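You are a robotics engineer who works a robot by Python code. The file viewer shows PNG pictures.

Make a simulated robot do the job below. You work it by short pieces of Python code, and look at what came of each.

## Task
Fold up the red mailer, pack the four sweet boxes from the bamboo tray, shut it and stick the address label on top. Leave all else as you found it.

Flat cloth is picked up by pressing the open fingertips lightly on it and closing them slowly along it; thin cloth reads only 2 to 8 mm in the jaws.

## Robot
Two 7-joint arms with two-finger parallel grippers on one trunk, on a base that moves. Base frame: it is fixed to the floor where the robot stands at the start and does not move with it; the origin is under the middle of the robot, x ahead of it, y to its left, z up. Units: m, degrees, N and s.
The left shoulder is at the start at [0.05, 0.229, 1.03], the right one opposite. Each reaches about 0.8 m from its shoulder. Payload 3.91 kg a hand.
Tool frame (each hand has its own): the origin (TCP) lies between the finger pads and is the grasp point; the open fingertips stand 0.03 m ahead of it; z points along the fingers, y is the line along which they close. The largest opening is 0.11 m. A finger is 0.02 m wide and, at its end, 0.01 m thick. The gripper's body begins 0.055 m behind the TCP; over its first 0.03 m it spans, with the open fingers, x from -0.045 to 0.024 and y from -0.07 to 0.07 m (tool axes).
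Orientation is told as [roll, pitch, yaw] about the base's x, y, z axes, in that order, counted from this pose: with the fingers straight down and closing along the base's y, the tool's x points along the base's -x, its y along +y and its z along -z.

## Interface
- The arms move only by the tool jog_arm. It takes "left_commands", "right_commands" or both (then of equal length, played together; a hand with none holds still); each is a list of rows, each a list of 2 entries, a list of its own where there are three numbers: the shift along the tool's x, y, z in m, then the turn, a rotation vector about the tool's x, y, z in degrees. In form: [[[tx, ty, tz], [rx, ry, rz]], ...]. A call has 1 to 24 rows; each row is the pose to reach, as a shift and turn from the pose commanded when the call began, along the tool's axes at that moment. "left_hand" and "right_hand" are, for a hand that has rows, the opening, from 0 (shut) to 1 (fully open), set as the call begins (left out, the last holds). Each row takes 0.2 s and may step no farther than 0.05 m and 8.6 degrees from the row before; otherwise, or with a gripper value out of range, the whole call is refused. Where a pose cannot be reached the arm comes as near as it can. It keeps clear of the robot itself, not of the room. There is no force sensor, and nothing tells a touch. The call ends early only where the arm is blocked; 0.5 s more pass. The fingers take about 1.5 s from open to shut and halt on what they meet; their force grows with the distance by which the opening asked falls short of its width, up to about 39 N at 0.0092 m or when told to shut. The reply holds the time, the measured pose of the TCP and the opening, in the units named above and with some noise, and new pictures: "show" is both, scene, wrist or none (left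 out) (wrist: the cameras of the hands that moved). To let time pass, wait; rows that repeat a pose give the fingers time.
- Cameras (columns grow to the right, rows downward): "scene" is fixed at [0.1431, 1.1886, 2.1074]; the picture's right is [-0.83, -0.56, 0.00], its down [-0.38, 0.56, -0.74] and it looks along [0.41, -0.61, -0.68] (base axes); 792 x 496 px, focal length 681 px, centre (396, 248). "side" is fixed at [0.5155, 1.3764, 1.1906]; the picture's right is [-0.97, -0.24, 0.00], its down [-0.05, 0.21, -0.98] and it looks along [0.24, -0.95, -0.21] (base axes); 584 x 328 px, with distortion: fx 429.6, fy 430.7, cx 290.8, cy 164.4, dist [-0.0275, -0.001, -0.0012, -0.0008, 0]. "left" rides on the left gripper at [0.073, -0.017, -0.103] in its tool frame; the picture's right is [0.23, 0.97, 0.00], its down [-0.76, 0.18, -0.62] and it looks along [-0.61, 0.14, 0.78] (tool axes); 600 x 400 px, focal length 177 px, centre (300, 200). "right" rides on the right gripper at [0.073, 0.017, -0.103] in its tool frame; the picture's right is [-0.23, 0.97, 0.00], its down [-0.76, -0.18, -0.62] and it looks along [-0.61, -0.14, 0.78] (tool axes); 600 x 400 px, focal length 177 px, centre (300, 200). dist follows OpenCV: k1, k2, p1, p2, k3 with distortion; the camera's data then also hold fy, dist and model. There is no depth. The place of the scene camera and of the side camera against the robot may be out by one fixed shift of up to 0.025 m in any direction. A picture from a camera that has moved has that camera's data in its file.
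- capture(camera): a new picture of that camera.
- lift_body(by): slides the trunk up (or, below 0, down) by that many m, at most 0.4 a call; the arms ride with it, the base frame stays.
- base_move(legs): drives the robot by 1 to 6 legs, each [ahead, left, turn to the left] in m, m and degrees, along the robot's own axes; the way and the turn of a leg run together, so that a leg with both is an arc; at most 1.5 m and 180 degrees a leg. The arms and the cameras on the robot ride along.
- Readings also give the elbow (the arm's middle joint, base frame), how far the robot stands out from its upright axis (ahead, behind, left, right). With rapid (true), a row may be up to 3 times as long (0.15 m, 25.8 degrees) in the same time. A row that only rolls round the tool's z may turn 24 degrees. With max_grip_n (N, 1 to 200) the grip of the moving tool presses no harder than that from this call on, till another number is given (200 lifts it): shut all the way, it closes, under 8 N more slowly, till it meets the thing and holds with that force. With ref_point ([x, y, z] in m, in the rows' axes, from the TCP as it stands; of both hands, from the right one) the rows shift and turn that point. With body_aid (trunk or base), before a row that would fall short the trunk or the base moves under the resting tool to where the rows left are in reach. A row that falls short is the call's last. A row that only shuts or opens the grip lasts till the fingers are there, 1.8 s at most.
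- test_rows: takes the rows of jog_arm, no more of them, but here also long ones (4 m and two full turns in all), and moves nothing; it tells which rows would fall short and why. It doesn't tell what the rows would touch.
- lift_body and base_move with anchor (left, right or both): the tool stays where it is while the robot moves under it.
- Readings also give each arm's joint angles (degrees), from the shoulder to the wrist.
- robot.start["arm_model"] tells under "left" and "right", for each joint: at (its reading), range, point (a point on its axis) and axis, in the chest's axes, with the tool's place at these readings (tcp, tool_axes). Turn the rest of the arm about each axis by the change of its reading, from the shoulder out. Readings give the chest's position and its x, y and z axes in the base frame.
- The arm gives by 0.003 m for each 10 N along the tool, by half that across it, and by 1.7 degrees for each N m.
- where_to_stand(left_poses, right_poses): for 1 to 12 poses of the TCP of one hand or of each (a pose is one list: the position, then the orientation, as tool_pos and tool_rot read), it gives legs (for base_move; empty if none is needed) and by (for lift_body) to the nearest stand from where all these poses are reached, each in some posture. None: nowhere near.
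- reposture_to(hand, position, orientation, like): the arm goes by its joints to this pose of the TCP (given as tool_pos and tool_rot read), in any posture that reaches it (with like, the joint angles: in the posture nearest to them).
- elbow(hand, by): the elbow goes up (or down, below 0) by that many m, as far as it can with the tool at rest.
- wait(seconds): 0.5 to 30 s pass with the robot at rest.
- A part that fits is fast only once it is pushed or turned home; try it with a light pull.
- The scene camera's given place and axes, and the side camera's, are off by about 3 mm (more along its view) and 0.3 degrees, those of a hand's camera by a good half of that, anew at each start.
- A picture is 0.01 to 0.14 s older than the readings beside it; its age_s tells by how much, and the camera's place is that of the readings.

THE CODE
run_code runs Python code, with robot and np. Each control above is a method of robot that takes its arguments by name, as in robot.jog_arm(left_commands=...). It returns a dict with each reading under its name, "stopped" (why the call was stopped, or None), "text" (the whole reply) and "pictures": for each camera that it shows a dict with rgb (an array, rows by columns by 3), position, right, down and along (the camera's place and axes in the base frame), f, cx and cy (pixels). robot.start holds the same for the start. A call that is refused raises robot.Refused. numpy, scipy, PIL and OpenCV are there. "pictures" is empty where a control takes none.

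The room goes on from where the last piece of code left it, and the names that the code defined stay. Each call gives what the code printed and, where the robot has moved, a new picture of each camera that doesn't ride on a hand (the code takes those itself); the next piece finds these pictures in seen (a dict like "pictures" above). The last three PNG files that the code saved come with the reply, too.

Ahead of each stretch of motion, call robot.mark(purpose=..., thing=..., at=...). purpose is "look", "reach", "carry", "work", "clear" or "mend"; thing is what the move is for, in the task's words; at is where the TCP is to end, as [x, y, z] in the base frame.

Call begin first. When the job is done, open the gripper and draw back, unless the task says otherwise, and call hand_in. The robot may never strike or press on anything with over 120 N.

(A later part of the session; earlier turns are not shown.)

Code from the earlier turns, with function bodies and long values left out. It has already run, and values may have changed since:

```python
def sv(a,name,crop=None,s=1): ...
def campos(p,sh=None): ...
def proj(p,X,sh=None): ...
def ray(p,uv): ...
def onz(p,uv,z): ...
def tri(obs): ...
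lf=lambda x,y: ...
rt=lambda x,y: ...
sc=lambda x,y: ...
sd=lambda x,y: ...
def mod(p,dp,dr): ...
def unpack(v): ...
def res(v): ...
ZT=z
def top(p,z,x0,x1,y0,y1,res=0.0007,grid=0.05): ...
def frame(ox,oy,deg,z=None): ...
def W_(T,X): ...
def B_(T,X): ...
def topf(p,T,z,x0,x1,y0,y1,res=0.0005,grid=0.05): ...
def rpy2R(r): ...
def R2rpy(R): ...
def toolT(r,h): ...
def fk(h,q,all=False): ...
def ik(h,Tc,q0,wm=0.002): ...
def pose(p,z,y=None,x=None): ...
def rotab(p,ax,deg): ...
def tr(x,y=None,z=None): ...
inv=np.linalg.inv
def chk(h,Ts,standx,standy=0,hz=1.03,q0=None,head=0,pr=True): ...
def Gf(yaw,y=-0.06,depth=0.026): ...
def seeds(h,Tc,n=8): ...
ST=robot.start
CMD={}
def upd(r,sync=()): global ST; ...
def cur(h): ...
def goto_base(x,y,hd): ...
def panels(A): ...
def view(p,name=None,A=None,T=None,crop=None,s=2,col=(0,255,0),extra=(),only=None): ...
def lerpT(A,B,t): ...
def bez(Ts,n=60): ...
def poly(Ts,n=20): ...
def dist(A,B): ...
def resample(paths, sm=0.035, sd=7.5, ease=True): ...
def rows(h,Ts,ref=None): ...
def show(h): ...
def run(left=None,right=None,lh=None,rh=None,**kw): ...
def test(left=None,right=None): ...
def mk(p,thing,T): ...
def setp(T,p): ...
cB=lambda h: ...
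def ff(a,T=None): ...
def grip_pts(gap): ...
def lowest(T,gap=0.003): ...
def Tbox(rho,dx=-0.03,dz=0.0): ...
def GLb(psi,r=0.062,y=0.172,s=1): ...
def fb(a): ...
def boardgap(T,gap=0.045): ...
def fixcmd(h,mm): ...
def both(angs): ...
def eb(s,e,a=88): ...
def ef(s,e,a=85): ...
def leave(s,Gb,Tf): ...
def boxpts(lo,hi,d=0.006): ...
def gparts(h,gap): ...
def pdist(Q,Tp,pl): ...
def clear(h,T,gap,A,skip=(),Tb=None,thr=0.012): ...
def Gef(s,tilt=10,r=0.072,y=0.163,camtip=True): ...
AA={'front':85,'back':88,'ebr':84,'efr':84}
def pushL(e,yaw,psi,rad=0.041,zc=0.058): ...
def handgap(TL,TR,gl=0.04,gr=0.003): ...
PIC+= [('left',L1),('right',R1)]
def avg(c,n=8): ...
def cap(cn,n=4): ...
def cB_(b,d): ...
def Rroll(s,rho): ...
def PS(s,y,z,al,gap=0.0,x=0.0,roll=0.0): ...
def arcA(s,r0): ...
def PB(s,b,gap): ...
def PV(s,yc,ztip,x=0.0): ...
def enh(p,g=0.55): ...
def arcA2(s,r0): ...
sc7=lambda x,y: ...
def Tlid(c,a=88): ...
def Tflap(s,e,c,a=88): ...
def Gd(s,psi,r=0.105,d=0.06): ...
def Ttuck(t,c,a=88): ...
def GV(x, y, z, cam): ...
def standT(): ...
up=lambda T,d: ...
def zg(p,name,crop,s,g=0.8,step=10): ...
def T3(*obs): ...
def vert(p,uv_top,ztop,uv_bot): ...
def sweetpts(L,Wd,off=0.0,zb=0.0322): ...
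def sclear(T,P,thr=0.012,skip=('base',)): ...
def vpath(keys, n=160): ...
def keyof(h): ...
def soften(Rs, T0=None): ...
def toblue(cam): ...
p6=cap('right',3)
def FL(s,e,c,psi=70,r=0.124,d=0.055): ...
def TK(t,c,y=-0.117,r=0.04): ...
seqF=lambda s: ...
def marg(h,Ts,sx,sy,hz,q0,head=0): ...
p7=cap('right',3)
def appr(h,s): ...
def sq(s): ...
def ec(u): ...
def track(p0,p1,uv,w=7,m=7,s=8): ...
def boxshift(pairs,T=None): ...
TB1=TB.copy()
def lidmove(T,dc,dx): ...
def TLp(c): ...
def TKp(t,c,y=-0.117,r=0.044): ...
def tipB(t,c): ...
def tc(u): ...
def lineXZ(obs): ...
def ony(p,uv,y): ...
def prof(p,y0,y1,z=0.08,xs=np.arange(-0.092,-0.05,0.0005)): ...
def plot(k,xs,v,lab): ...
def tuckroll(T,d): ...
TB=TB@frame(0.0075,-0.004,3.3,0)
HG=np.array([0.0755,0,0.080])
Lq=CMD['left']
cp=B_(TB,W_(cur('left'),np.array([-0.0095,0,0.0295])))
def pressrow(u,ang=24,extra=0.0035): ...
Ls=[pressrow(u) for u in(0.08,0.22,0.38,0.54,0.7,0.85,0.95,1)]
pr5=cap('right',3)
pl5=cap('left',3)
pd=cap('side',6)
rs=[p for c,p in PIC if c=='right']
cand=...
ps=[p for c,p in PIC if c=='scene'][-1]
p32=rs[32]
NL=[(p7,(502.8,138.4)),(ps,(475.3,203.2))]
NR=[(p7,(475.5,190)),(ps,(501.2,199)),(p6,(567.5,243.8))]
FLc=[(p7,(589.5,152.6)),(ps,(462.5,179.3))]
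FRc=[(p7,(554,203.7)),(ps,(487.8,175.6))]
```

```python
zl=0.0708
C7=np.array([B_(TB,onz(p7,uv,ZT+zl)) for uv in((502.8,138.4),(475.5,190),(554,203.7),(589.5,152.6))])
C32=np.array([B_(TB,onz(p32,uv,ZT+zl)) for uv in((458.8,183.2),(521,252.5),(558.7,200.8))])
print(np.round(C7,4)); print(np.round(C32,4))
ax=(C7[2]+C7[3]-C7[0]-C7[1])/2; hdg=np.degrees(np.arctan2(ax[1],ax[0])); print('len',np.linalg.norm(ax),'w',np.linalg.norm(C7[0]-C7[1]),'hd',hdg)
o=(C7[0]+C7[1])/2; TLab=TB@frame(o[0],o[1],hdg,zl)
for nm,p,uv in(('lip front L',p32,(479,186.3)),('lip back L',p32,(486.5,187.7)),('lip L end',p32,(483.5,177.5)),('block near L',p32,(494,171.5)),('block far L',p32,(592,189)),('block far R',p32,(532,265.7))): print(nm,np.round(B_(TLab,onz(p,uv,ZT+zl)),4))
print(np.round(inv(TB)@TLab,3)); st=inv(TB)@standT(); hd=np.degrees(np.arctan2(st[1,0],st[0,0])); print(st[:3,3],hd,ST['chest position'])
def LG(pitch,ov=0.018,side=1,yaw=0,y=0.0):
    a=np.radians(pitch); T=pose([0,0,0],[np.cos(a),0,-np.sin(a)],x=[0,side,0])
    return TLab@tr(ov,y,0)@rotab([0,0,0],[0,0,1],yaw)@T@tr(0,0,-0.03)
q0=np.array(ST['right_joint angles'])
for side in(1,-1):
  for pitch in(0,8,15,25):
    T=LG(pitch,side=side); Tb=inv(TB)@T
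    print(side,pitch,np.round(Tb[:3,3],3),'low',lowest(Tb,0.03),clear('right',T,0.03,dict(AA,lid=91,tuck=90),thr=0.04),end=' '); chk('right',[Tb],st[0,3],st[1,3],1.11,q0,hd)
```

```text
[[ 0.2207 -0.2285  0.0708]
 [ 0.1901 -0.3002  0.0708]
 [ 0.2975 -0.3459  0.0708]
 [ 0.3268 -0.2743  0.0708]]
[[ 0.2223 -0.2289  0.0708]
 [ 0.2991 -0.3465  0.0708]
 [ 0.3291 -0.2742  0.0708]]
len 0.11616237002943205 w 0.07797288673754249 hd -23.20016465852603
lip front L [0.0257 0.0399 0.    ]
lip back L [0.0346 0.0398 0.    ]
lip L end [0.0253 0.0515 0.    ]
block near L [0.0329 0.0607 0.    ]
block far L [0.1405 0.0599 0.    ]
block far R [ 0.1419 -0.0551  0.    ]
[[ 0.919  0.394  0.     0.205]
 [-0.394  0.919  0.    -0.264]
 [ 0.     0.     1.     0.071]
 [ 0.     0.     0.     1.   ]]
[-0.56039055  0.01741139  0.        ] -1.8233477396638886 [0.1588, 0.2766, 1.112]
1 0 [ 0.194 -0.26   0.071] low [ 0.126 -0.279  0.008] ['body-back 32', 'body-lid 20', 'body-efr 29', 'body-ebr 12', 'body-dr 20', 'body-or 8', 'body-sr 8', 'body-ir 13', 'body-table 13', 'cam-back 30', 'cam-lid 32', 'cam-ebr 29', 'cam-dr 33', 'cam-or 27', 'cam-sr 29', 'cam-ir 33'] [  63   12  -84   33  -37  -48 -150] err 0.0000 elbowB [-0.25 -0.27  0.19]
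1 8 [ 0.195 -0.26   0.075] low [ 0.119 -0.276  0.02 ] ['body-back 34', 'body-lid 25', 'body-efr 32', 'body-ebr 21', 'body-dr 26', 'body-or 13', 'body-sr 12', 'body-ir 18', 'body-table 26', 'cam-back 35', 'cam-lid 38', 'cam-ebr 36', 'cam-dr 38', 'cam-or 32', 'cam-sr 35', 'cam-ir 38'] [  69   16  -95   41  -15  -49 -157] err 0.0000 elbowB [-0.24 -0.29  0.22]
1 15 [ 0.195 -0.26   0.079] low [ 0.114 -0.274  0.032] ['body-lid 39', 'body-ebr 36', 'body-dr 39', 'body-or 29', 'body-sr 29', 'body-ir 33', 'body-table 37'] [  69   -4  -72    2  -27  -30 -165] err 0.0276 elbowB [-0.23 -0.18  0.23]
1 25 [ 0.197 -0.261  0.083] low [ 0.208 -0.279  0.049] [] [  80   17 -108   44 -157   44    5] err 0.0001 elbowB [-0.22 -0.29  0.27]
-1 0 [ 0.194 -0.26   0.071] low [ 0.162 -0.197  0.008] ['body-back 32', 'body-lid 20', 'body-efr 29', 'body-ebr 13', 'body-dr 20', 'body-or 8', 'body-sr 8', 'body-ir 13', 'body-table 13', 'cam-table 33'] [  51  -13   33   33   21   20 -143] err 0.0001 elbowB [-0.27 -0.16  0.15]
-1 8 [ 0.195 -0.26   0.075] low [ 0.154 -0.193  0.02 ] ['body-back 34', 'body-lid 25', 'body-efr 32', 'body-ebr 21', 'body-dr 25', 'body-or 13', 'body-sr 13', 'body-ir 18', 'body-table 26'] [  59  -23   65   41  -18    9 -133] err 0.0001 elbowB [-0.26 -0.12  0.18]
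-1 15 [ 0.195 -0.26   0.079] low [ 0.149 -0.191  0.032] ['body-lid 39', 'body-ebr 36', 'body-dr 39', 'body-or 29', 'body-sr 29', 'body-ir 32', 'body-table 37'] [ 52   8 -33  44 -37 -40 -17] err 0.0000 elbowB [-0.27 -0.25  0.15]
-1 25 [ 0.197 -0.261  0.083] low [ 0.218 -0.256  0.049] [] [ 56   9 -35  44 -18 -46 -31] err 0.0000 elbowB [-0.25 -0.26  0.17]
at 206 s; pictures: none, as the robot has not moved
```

```python
AA.update(lid=91,tuck=88,dl=90,dr=90,front=86)
PIT,YAW=7,8
Gl=LG(PIT,0.018,-1,YAW); Gpre=Gl@tr(0,0,-0.04)
ch=np.eye(4); ch[:3,:3]=np.array(ST['chest axes']).T; ch[:3,3]=ST['chest position']
qs,e=ik('right',inv(ch)@Gpre,np.array([56,20,-50,55,-18,-40,-20.])); print(np.round(qs),e)
for seed in([56,30,-60,55,-10,-40,-10.],[65,30,-80,55,10,-40,0.]):
    q_,e=ik('right',inv(ch)@Gpre,np.array(seed)); print(np.round(q_),e,np.round(B_(TB,W_(ch,fk('right',q_,True)[1][3])),2))
q0=np.array(ST['right_joint angles'])
def jpath(h,qa,qb,Ta,Tb,n=100):
    Ea=inv(ch@fk(h,qa))@Ta; Eb=inv(ch@fk(h,qb))@Tb
    return [ch@fk(h,qa+(qb-qa)*u)@lerpT(Ea,Eb,u) for u in np.linspace(0,1,n+1)]
P=jpath('right',q0,q_,CMD['right'],Gpre)
Rs,=resample([P],0.04,8.2); print(len(Rs))
for T in Rs: Tb=inv(TB)@T; print(np.round(Tb[:3,3],3),np.round(Tb[:3,2],2),'low',lowest(Tb,0.03),clear('right',T,0.03,AA,thr=0.02)[:4])
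t=test(right=Rs+[Gl])
```

```text
[ 46.  22. -50.  63. -37. -41.  -3.] 9.033828121485798e-06
[ 50.  25. -61.  63. -33. -44.   4.] 8.516601517879508e-06 [-0.29 -0.33  0.15]
[ 59.  28. -78.  63. -27. -48.  14.] 1.0504432154187862e-05 [-0.28 -0.35  0.19]
19
[-0.065 -0.154  0.094] [ 0.1   0.99 -0.02] low [-0.021 -0.214  0.035] ['f+-lid 14', 'f+-efr 7', 'f+-dr 15', 'f+-or 2']
[-0.044 -0.149  0.086] [ 0.19  0.98 -0.05] low [-0.013 -0.215  0.025] ['f+-lid 11', 'f+-efr 4', 'f+-dr 12', 'f+-or -0']
[-0.024 -0.147  0.079] [ 0.28  0.96 -0.08] low [-0.005 -0.215  0.016] ['f+-lid 11', 'f+-efr 3', 'f+-ebr 6', 'f+-dr 11']
[-0.005 -0.145  0.072] [ 0.36  0.92 -0.11] low [ 0.002 -0.215  0.008] ['f+-lid 14', 'f+-efr 18', 'f+-ebr 4', 'f+-dr 12']
[ 0.015 -0.146  0.066] [ 0.45  0.88 -0.14] low [ 0.008 -0.215  0.002] ['f+-ebr 5', 'f+-dr 13', 'f+-or 2', 'f+-sr 14']
[ 0.033 -0.148  0.06 ] [ 0.53  0.83 -0.17] low [ 0.014 -0.215 -0.004] ['f+-back 16', 'f+-ebr 9', 'f+-dr 17', 'f+-or 5']
[ 0.051 -0.151  0.055] [ 0.6   0.77 -0.2 ] low [ 0.019 -0.214 -0.009] ['f+-back 14', 'f+-ebr 14', 'f+-or 10', 'f+-ir 15']
[ 0.068 -0.156  0.051] [ 0.67  0.71 -0.22] low [ 0.025 -0.212 -0.012] ['f+-or 18', 'f--back -1', 'f--lid 17', 'f--ebr -1']
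[ 0.083 -0.162  0.048] [ 0.74  0.63 -0.24] low [ 0.031 -0.21  -0.014] ['f+-table 16', 'f--back 13', 'f--ebr 13', 'f--or 10']
[ 0.098 -0.169  0.046] [ 0.8   0.55 -0.25] low [ 0.037 -0.208 -0.015] ['f+-table 13', 'body-or 16', 'body-sr 15', 'body-table -11']
[ 0.111 -0.177  0.045] [ 0.85  0.46 -0.26] low [ 0.044 -0.206 -0.015] ['f+-table 12', 'body-or 18', 'body-sr 18', 'body-table -11']
[ 0.123 -0.186  0.046] [ 0.89  0.37 -0.26] low [ 0.051 -0.203 -0.014] ['f+-table 13', 'body-table -9']
[ 0.133 -0.196  0.047] [ 0.93  0.28 -0.25] low [ 0.058 -0.2   -0.012] ['f+-table 15', 'body-table -7']
[ 0.141 -0.207  0.05 ] [ 0.95  0.18 -0.24] low [ 0.067 -0.198 -0.008] ['f+-table 18', 'body-table -3']
[ 0.147 -0.217  0.055] [ 0.97  0.08 -0.22] low [ 0.076 -0.196 -0.004] ['body-table 2']
[ 0.152 -0.228  0.06 ] [ 0.98 -0.02 -0.2 ] low [ 0.085 -0.194  0.002] ['body-table 8']
[ 0.155 -0.238  0.067] [ 0.98 -0.12 -0.17] low [ 0.094 -0.193  0.01 ] ['body-table 15']
[ 0.155 -0.248  0.075] [ 0.97 -0.21 -0.14] low [ 0.102 -0.193  0.019] []
[ 0.155 -0.253  0.079] [ 0.96 -0.26 -0.12] low [ 0.107 -0.193  0.024] []
every row is in reach
at 206 s; pictures: scene, side
```

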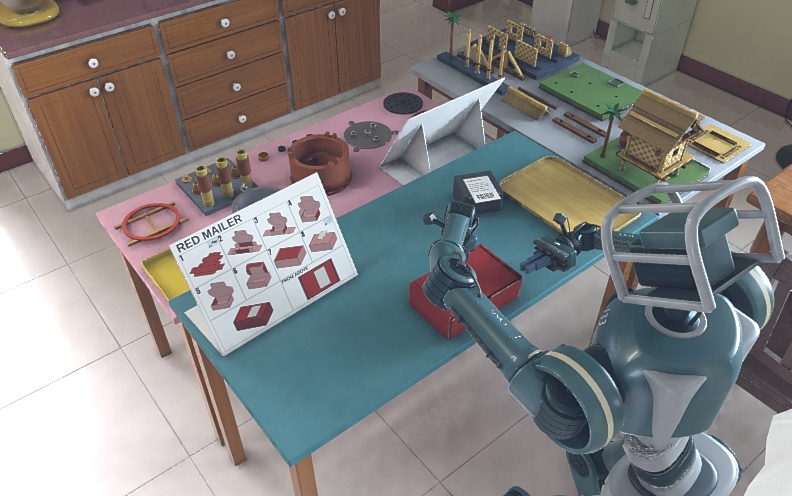

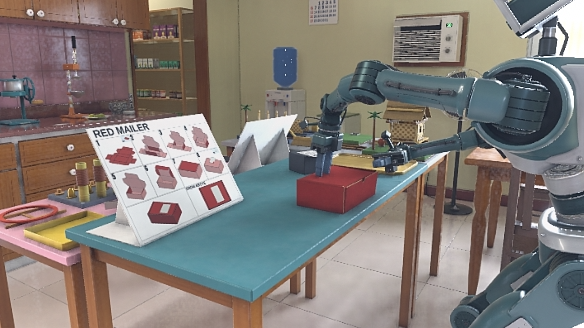

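```python
def jpath2(h,qa,qb,Ta,Tb,bump,n=100):
    Ea=inv(ch@fk(h,qa))@Ta; Eb=inv(ch@fk(h,qb))@Tb
    return [ch@fk(h,qa+(qb-qa)*u+np.array(bump)*np.sin(np.pi*u)**0.9*(u<1))@lerpT(Ea,Eb,u) for u in np.linspace(0,1,n+1)]
P=jpath2('right',q0,q_,CMD['right'],Gpre,[9,9,0,3,0,0,0])
Rs,=resample([P],0.04,8.2); print(len(Rs))
for T in Rs: Tb=inv(TB)@T; print(np.round(Tb[:3,3],3),np.round(Tb[:3,2],2),'low',lowest(Tb,0.03),clear('right',T,0.03,AA,thr=0.025)[:4])
TPl=TB@frame(-0.058,-0.02,0,0.094)
def place(pitch,z,x=-0.058,y=-0.02): return TB@frame(x,y,0,z)@rotab([0,0,0],[0,1,0],pitch)@inv(TLab)@Gl
lift=tr(0,0,0.06)@Gl
t=test(right=Rs+[Gl,lift,lerpT(lift,place(5,0.14),0.5),place(5,0.14),place(6,0.097)])
```

```text
18
[-0.06  -0.161  0.102] [ 0.11  0.99 -0.03] low [-0.017 -0.223  0.045] ['f+-lid 23', 'f+-efr 16', 'f+-dr 24', 'f+-or 11']
[-0.033 -0.169  0.109] [ 0.23  0.97 -0.07] low [-0.001 -0.237  0.051] ['f+-or 23', 'f+-sr 23', 'f--or 24', 'f--sr 24']
[-0.006 -0.178  0.117] [ 0.34  0.94 -0.1 ] low [ 0.013 -0.251  0.058] []
[ 0.019 -0.189  0.124] [ 0.44  0.89 -0.13] low [ 0.025 -0.263  0.065] []
[ 0.043 -0.201  0.132] [ 0.54  0.83 -0.14] low [ 0.036 -0.273  0.071] []
[ 0.065 -0.213  0.139] [ 0.63  0.76 -0.15] low [ 0.045 -0.281  0.076] []
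[ 0.084 -0.224  0.145] [ 0.71  0.68 -0.15] low [ 0.054 -0.287  0.081] []
[ 0.102 -0.236  0.149] [ 0.78  0.6  -0.15] low [ 0.061 -0.29   0.083] []
[ 0.118 -0.246  0.152] [ 0.84  0.51 -0.15] low [ 0.068 -0.291  0.084] []
[ 0.131 -0.255  0.152] [ 0.89  0.42 -0.14] low [ 0.075 -0.289  0.083] []
[ 0.143 -0.262  0.15 ] [ 0.93  0.33 -0.14] low [ 0.081 -0.284  0.081] []
[ 0.152 -0.267  0.145] [ 0.96  0.24 -0.13] low [ 0.087 -0.276  0.076] []
[ 0.159 -0.271  0.138] [ 0.98  0.15 -0.13] low [ 0.093 -0.266  0.07 ] []
[ 0.163 -0.272  0.129] [ 0.99  0.05 -0.13] low [ 0.098 -0.254  0.062] []
[ 0.165 -0.27   0.117] [ 0.99 -0.04 -0.13] low [ 0.102 -0.239  0.053] []
[ 0.164 -0.266  0.104] [ 0.98 -0.13 -0.12] low [ 0.106 -0.223  0.042] []
[ 0.159 -0.259  0.089] [ 0.97 -0.22 -0.12] low [ 0.107 -0.205  0.031] []
[ 0.155 -0.253  0.079] [ 0.96 -0.26 -0.12] low [ 0.107 -0.193  0.024] []
every row is in reach
at 206 s; pictures: scene, side
```

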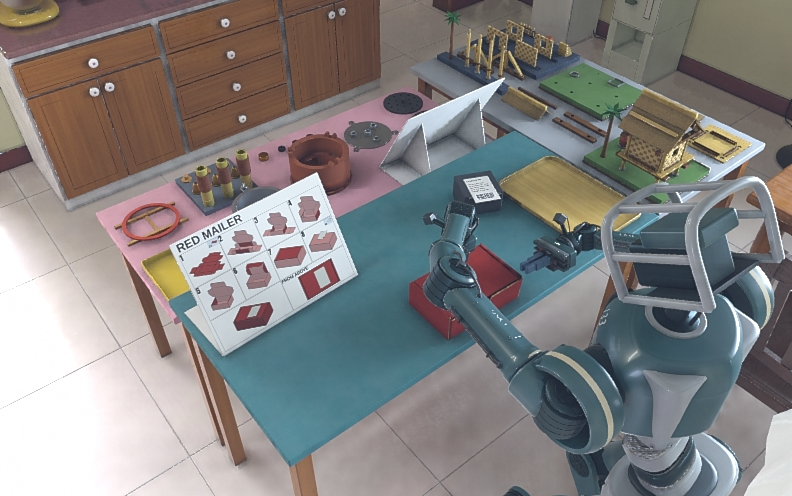

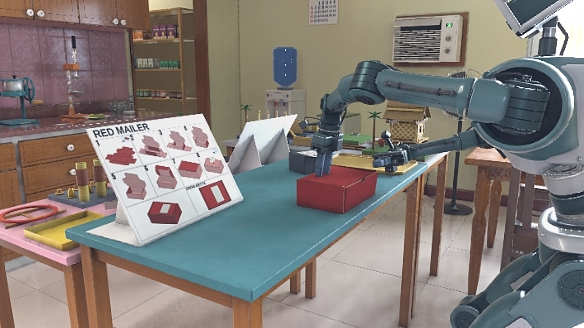

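```python
LHv=TB@pose([0.025,0.0,0.205],[0.12,0,-0.993],x=[1,0,0])
pl=bez([CMD['left'],up(CMD['left'],0.05),LHv],100)
n=len(Rs); Ls=[pl[int(round(100*np.clip((i+0.5)/8,0,1)))] for i in range(n)]
mk('reach','address label',Gl)
r=run(left=Ls,right=Rs,rh=0.27)
pr6=cap('right',4); pl6=cap('left',3); pd=cap('side',6)
labpoly=W_(TLab,np.array([[0,0.039,0],[0,-0.039,0],[0.116,-0.039,0],[0.116,0.039,0]]))
view(enh(pr6,0.7),'a3.png',s=2,extra=[labpoly]); sv(enh(pd,0.7),'a2.png',crop=(288,138,388,220),s=12); view(enh(pl6,0.6),'a1.png',s=2)
```

```text
left B [0.0252 0.0018 0.2038] z [ 0.12  0.   -0.99] x [ 0.99 -0.    0.12] gap 0.0335 dev(B)mm [ 0.2  1.8 -1.2] [0.2 0.1 0.2] q [107.7, 0.2, -112.9, 53.6, -67.8, 79.0, 50.8] elb [-0.21  0.22  0.42]
right B [ 0.1566 -0.2528  0.0797] z [ 0.96 -0.26 -0.12] x [-0.26 -0.96  0.  ] gap 0.0296 dev(B)mm [1.7 0.4 0.4] [-0.   0.  -0.2] q [39.6, 15.6, -33.8, 63.0, -43.4, -35.1, -13.5] elb [-0.31 -0.29  0.11]
at 210 s; pictures: scene, side, a3.png, a2.png, a1.png
```

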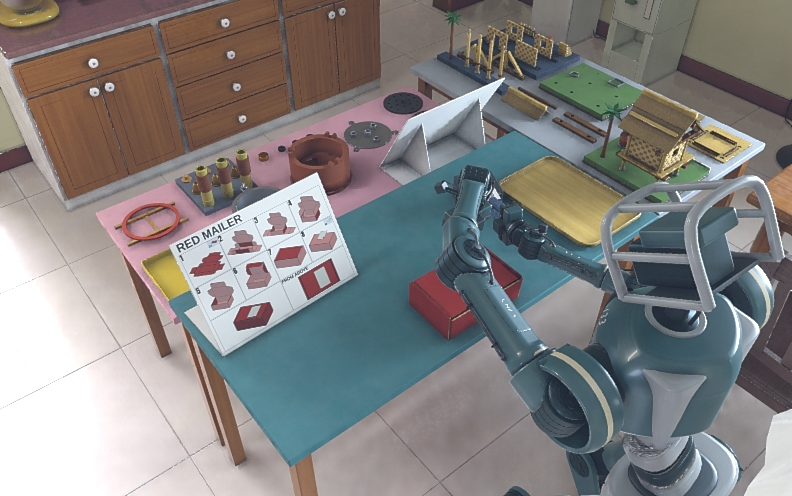

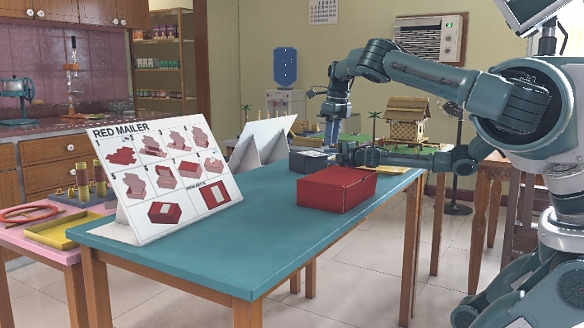

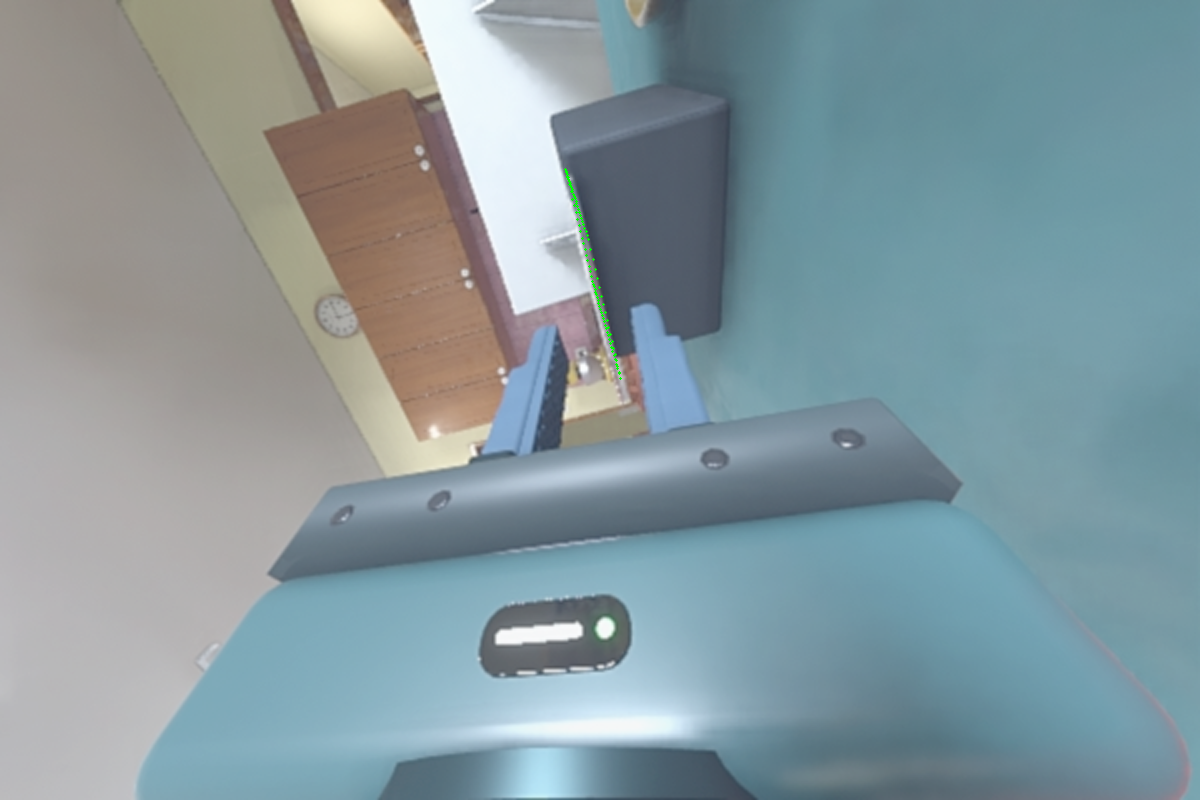

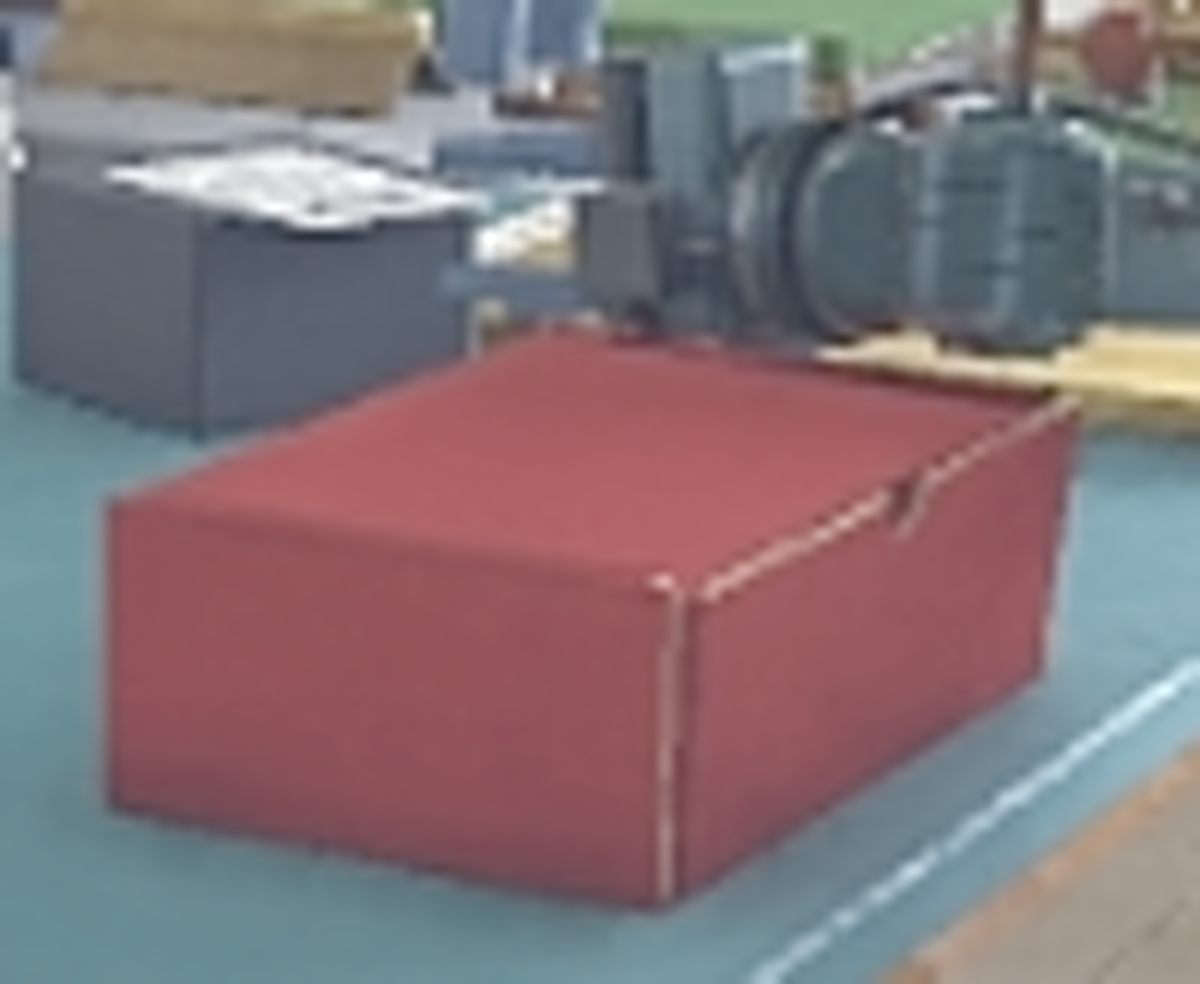

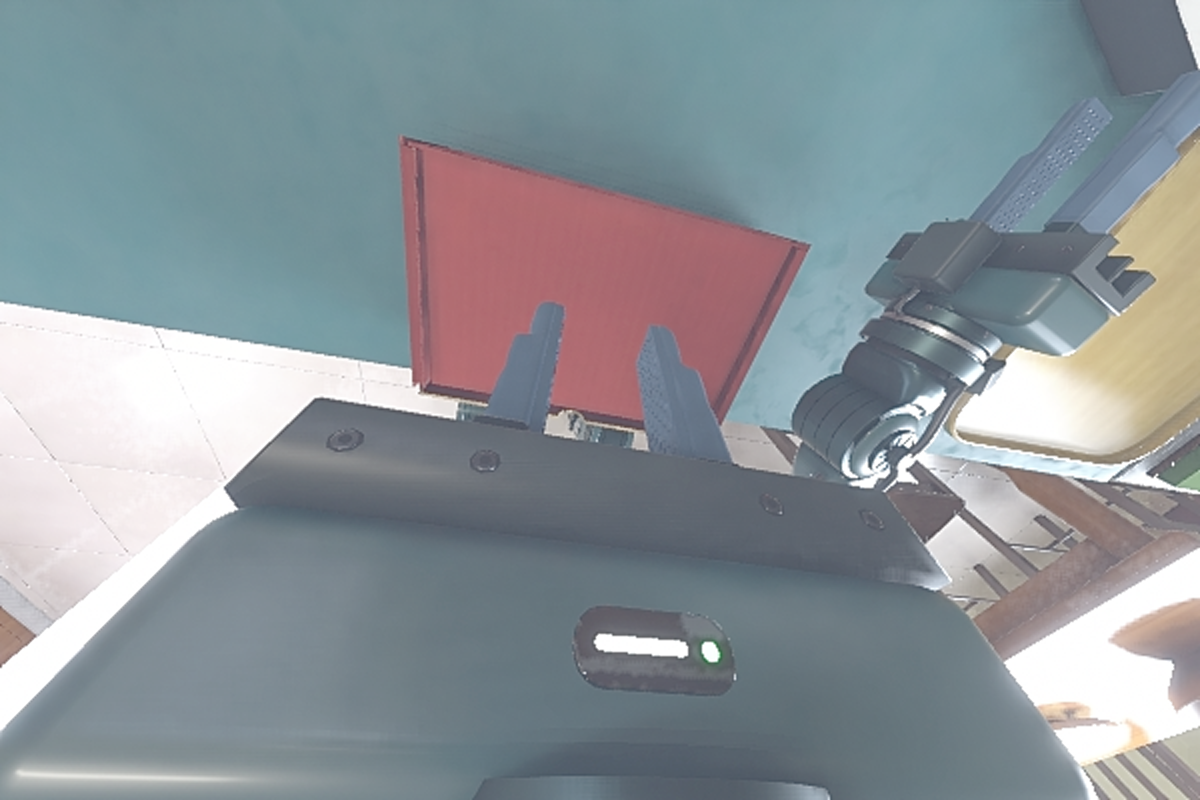

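```python
a=view(enh(pr6,0.7),None,s=8,crop=(260,60,350,215)); b=view(enh(pr6,0.7),None,s=8,crop=(260,60,350,215),extra=[labpoly[:2]])
sv(np.hstack([a,b]),'a1.png'); print(B_(TB,campos(pr6)))
```

```text
[ 0.03471385 -0.29507541  0.07614939]
at 210 s; pictures: a1.png
```

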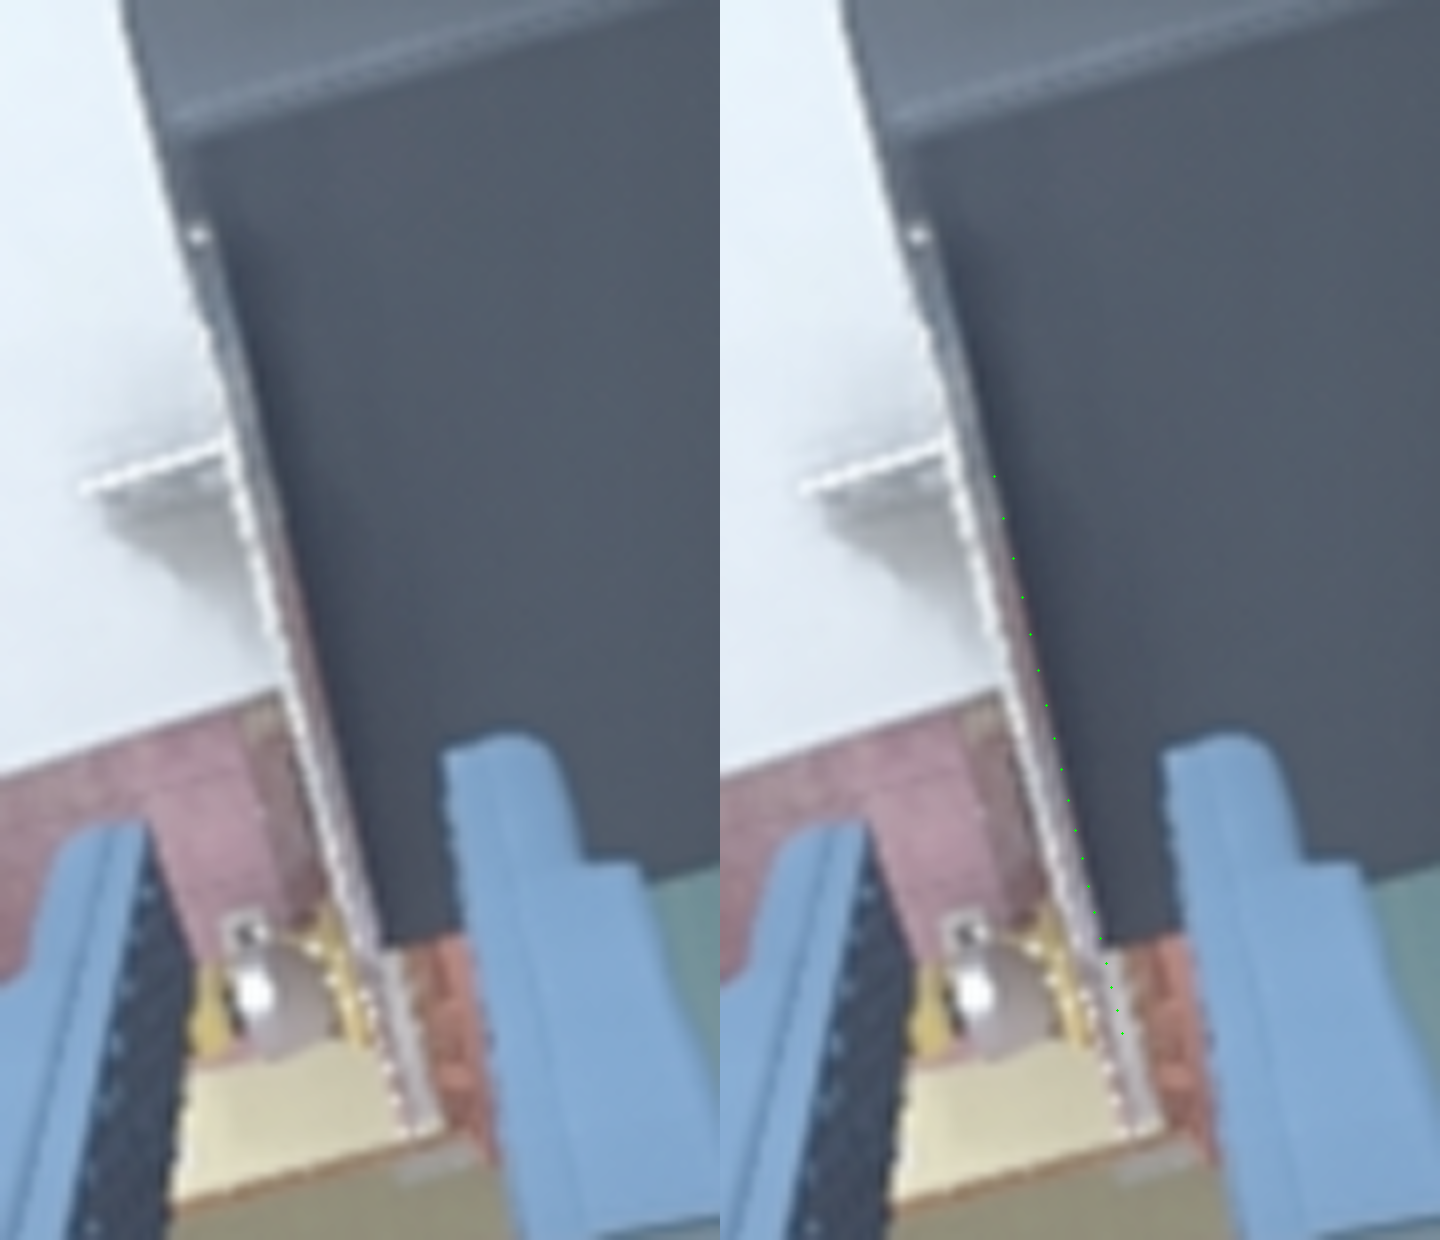

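```python
def onplane(p,uv,T,x):
    d=T[:3,:3].T@ray(p,np.array(uv,float)); o=B_(T,campos(p)); return o+d*(x-o[0])/d[0]
for uv in((260+243/8,60+520/8),(260+290/8,60+690/8),(260+340/8,60+900/8)): print('label',np.round(onplane(pr6,uv,TLab,0),4))
for uv in((260+262/8,60+440/8),(260+330/8,60+720/8)): print('lip bottom',np.round(onplane(pr6,uv,TLab,0.025),4))
print('block base',np.round(B_(TLab,onz(pr6,(727/2,100/2),0.7805)),4),np.round(B_(TLab,onz(pr6,(720/2,330/2),0.7805)),4))
zl=0.0742
C7=np.array([B_(TB,onz(p7,uv,ZT+zl)) for uv in((502.8,138.4),(475.5,190),(554,203.7),(589.5,152.6))])
ax=(C7[2]+C7[3]-C7[0]-C7[1])/2; hdg=np.degrees(np.arctan2(ax[1],ax[0])); o=(C7[0]+C7[1])/2; TLab2=TB@frame(o[0],o[1],hdg,zl)
print(np.round(inv(TLab)@TLab2,4)[:3,3],np.linalg.norm(ax),np.linalg.norm(C7[0]-C7[1]))
for nm,p,uv in(('lip front L',p32,(479,186.3)),('near L',p32,(458.8,183.2)),('block near L',p32,(494,171.5))): print(nm,np.round(B_(TLab2,onz(p,uv,ZT+zl-0.001)),4))
```

```text
label [ 0.     -0.0356  0.0041]
label [ 0.     -0.016   0.0036]
label [0.     0.014  0.0039]
lip bottom [ 0.025  -0.0336 -0.0005]
lip bottom [ 0.025   0.0035 -0.0009]
block base [ 0.042  -0.063  -0.0723] [ 0.0388  0.0555 -0.0723]
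[-0.0029  0.      0.0034] 0.11484123649934472 0.07708608841308882
lip front L [ 0.0266  0.0402 -0.001 ]
near L [ 0.0027  0.0396 -0.001 ]
block near L [ 0.0338  0.0608 -0.001 ]
at 210 s; pictures: none, as the robot has not moved
```

```python
TLab=TLab2; Gl=tr(0,0,0.0003)@LG(PIT,0.0175,-1,YAW)
Rs=[lerpT(CMD['right'],Gl,u) for u in(0.25,0.6,0.88,1)]
mk('reach','address label',Gl)
r=run(right=Rs)
pr7=cap('right',3); sv(enh(pr7,0.7),'a1.png',s=5,crop=(220,40,420,240))
assert np.abs(B_(Gl,cur('right')[:3,3])).max()<0.004
r=run(right=[CMD['right']],rh=0,max_grip_n=30)
pr8=cap('right',3); sv(enh(pr8,0.7),'a2.png',s=5,crop=(220,40,420,240))
```

```text
right B [ 0.1886 -0.261   0.0783] z [ 0.96 -0.26 -0.12] x [-0.26 -0.96  0.01] gap 0.0296 dev(B)mm [-1.5  1.3  0.2] [-0.   0.1 -0.3] q [46.5, 12.0, -33.4, 49.1, -49.0, -29.0, -7.6] elb [-0.29 -0.27  0.13]
right B [ 0.1894 -0.2624  0.0835] z [ 0.96 -0.26 -0.11] x [-0.26 -0.96 -0.  ] gap 0.0 dev(B)mm [-0.7 -0.1  5.4] [0.7 0.  0.1] q [46.6, 12.1, -33.3, 49.1, -49.6, -28.9, -6.9] elb [-0.29 -0.27  0.13]
at 213 s; pictures: scene, side, a1.png, a2.png
```

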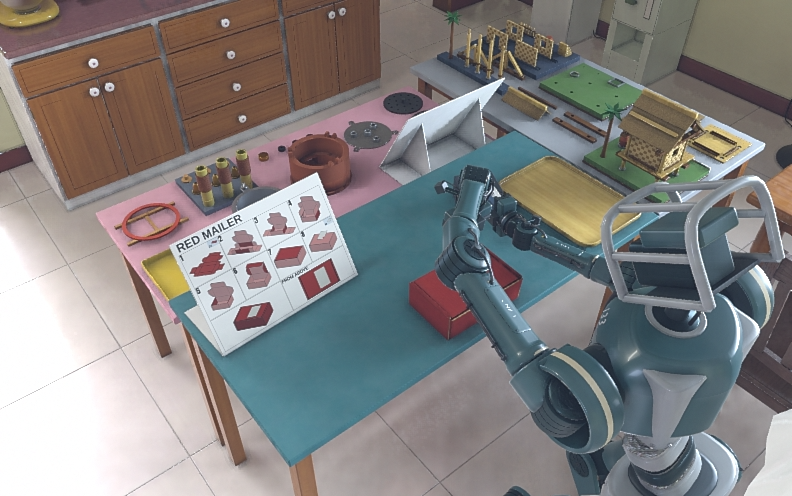

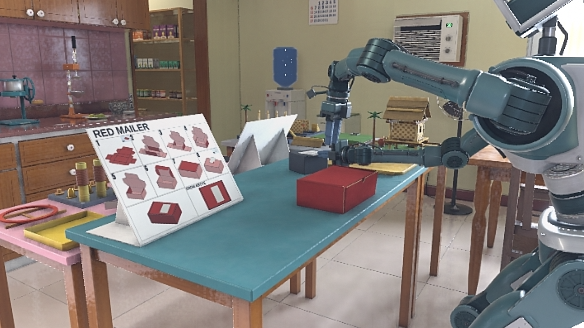

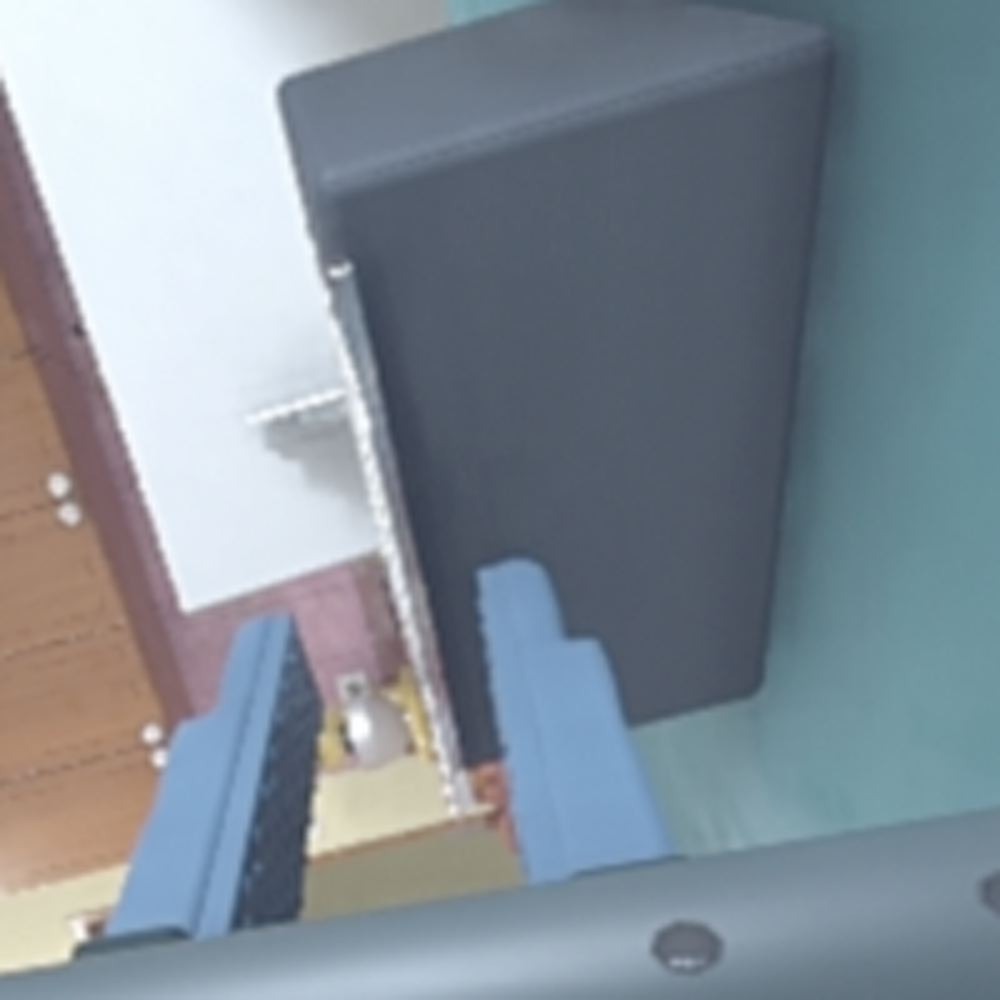

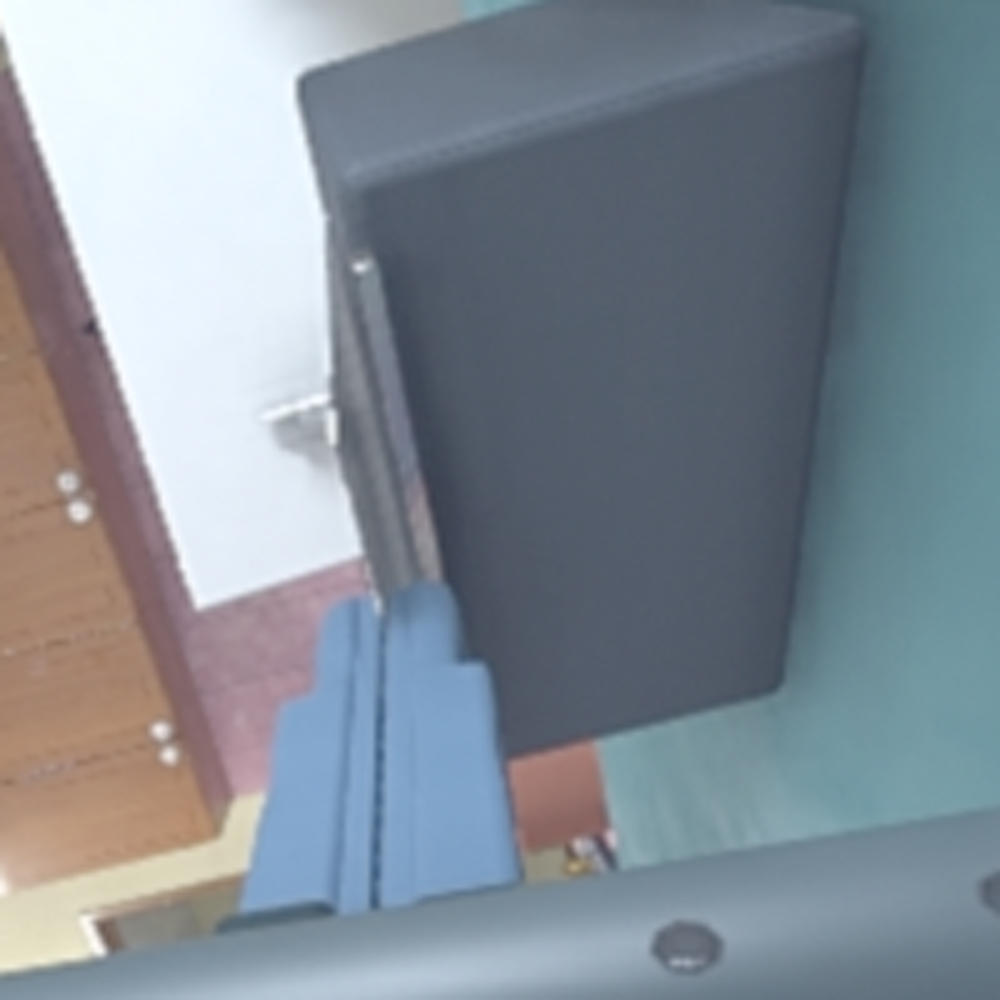

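```python
Rs=[up(CMD['right'],d) for d in(0.005,0.013,0.024,0.035)]
mk('carry','address label',place(5,0.097))
r=run(right=Rs)
pr9=cap('right',3); sv(enh(pr9,0.7),'a1.png',s=5,crop=(220,20,420,220))
pd=cap('side',6); sv(enh(pd,0.7),'a2.png',crop=(280,130,380,200),s=12)
pl7=cap('left',3); sv(enh(pl7,0.7),'a3.png',s=2)
```

```text
right B [ 0.189  -0.2615  0.1138] z [ 0.96 -0.26 -0.13] x [-0.26 -0.97  0.01] gap 0.0 dev(B)mm [-1.1  0.8  0.7] [-0.2 -0.  -0.4] q [47.2, 14.2, -33.7, 55.7, -38.1, -32.7, -17.9] elb [-0.29 -0.28  0.14]
at 214 s; pictures: scene, side, a1.png, a2.png, a3.png
```

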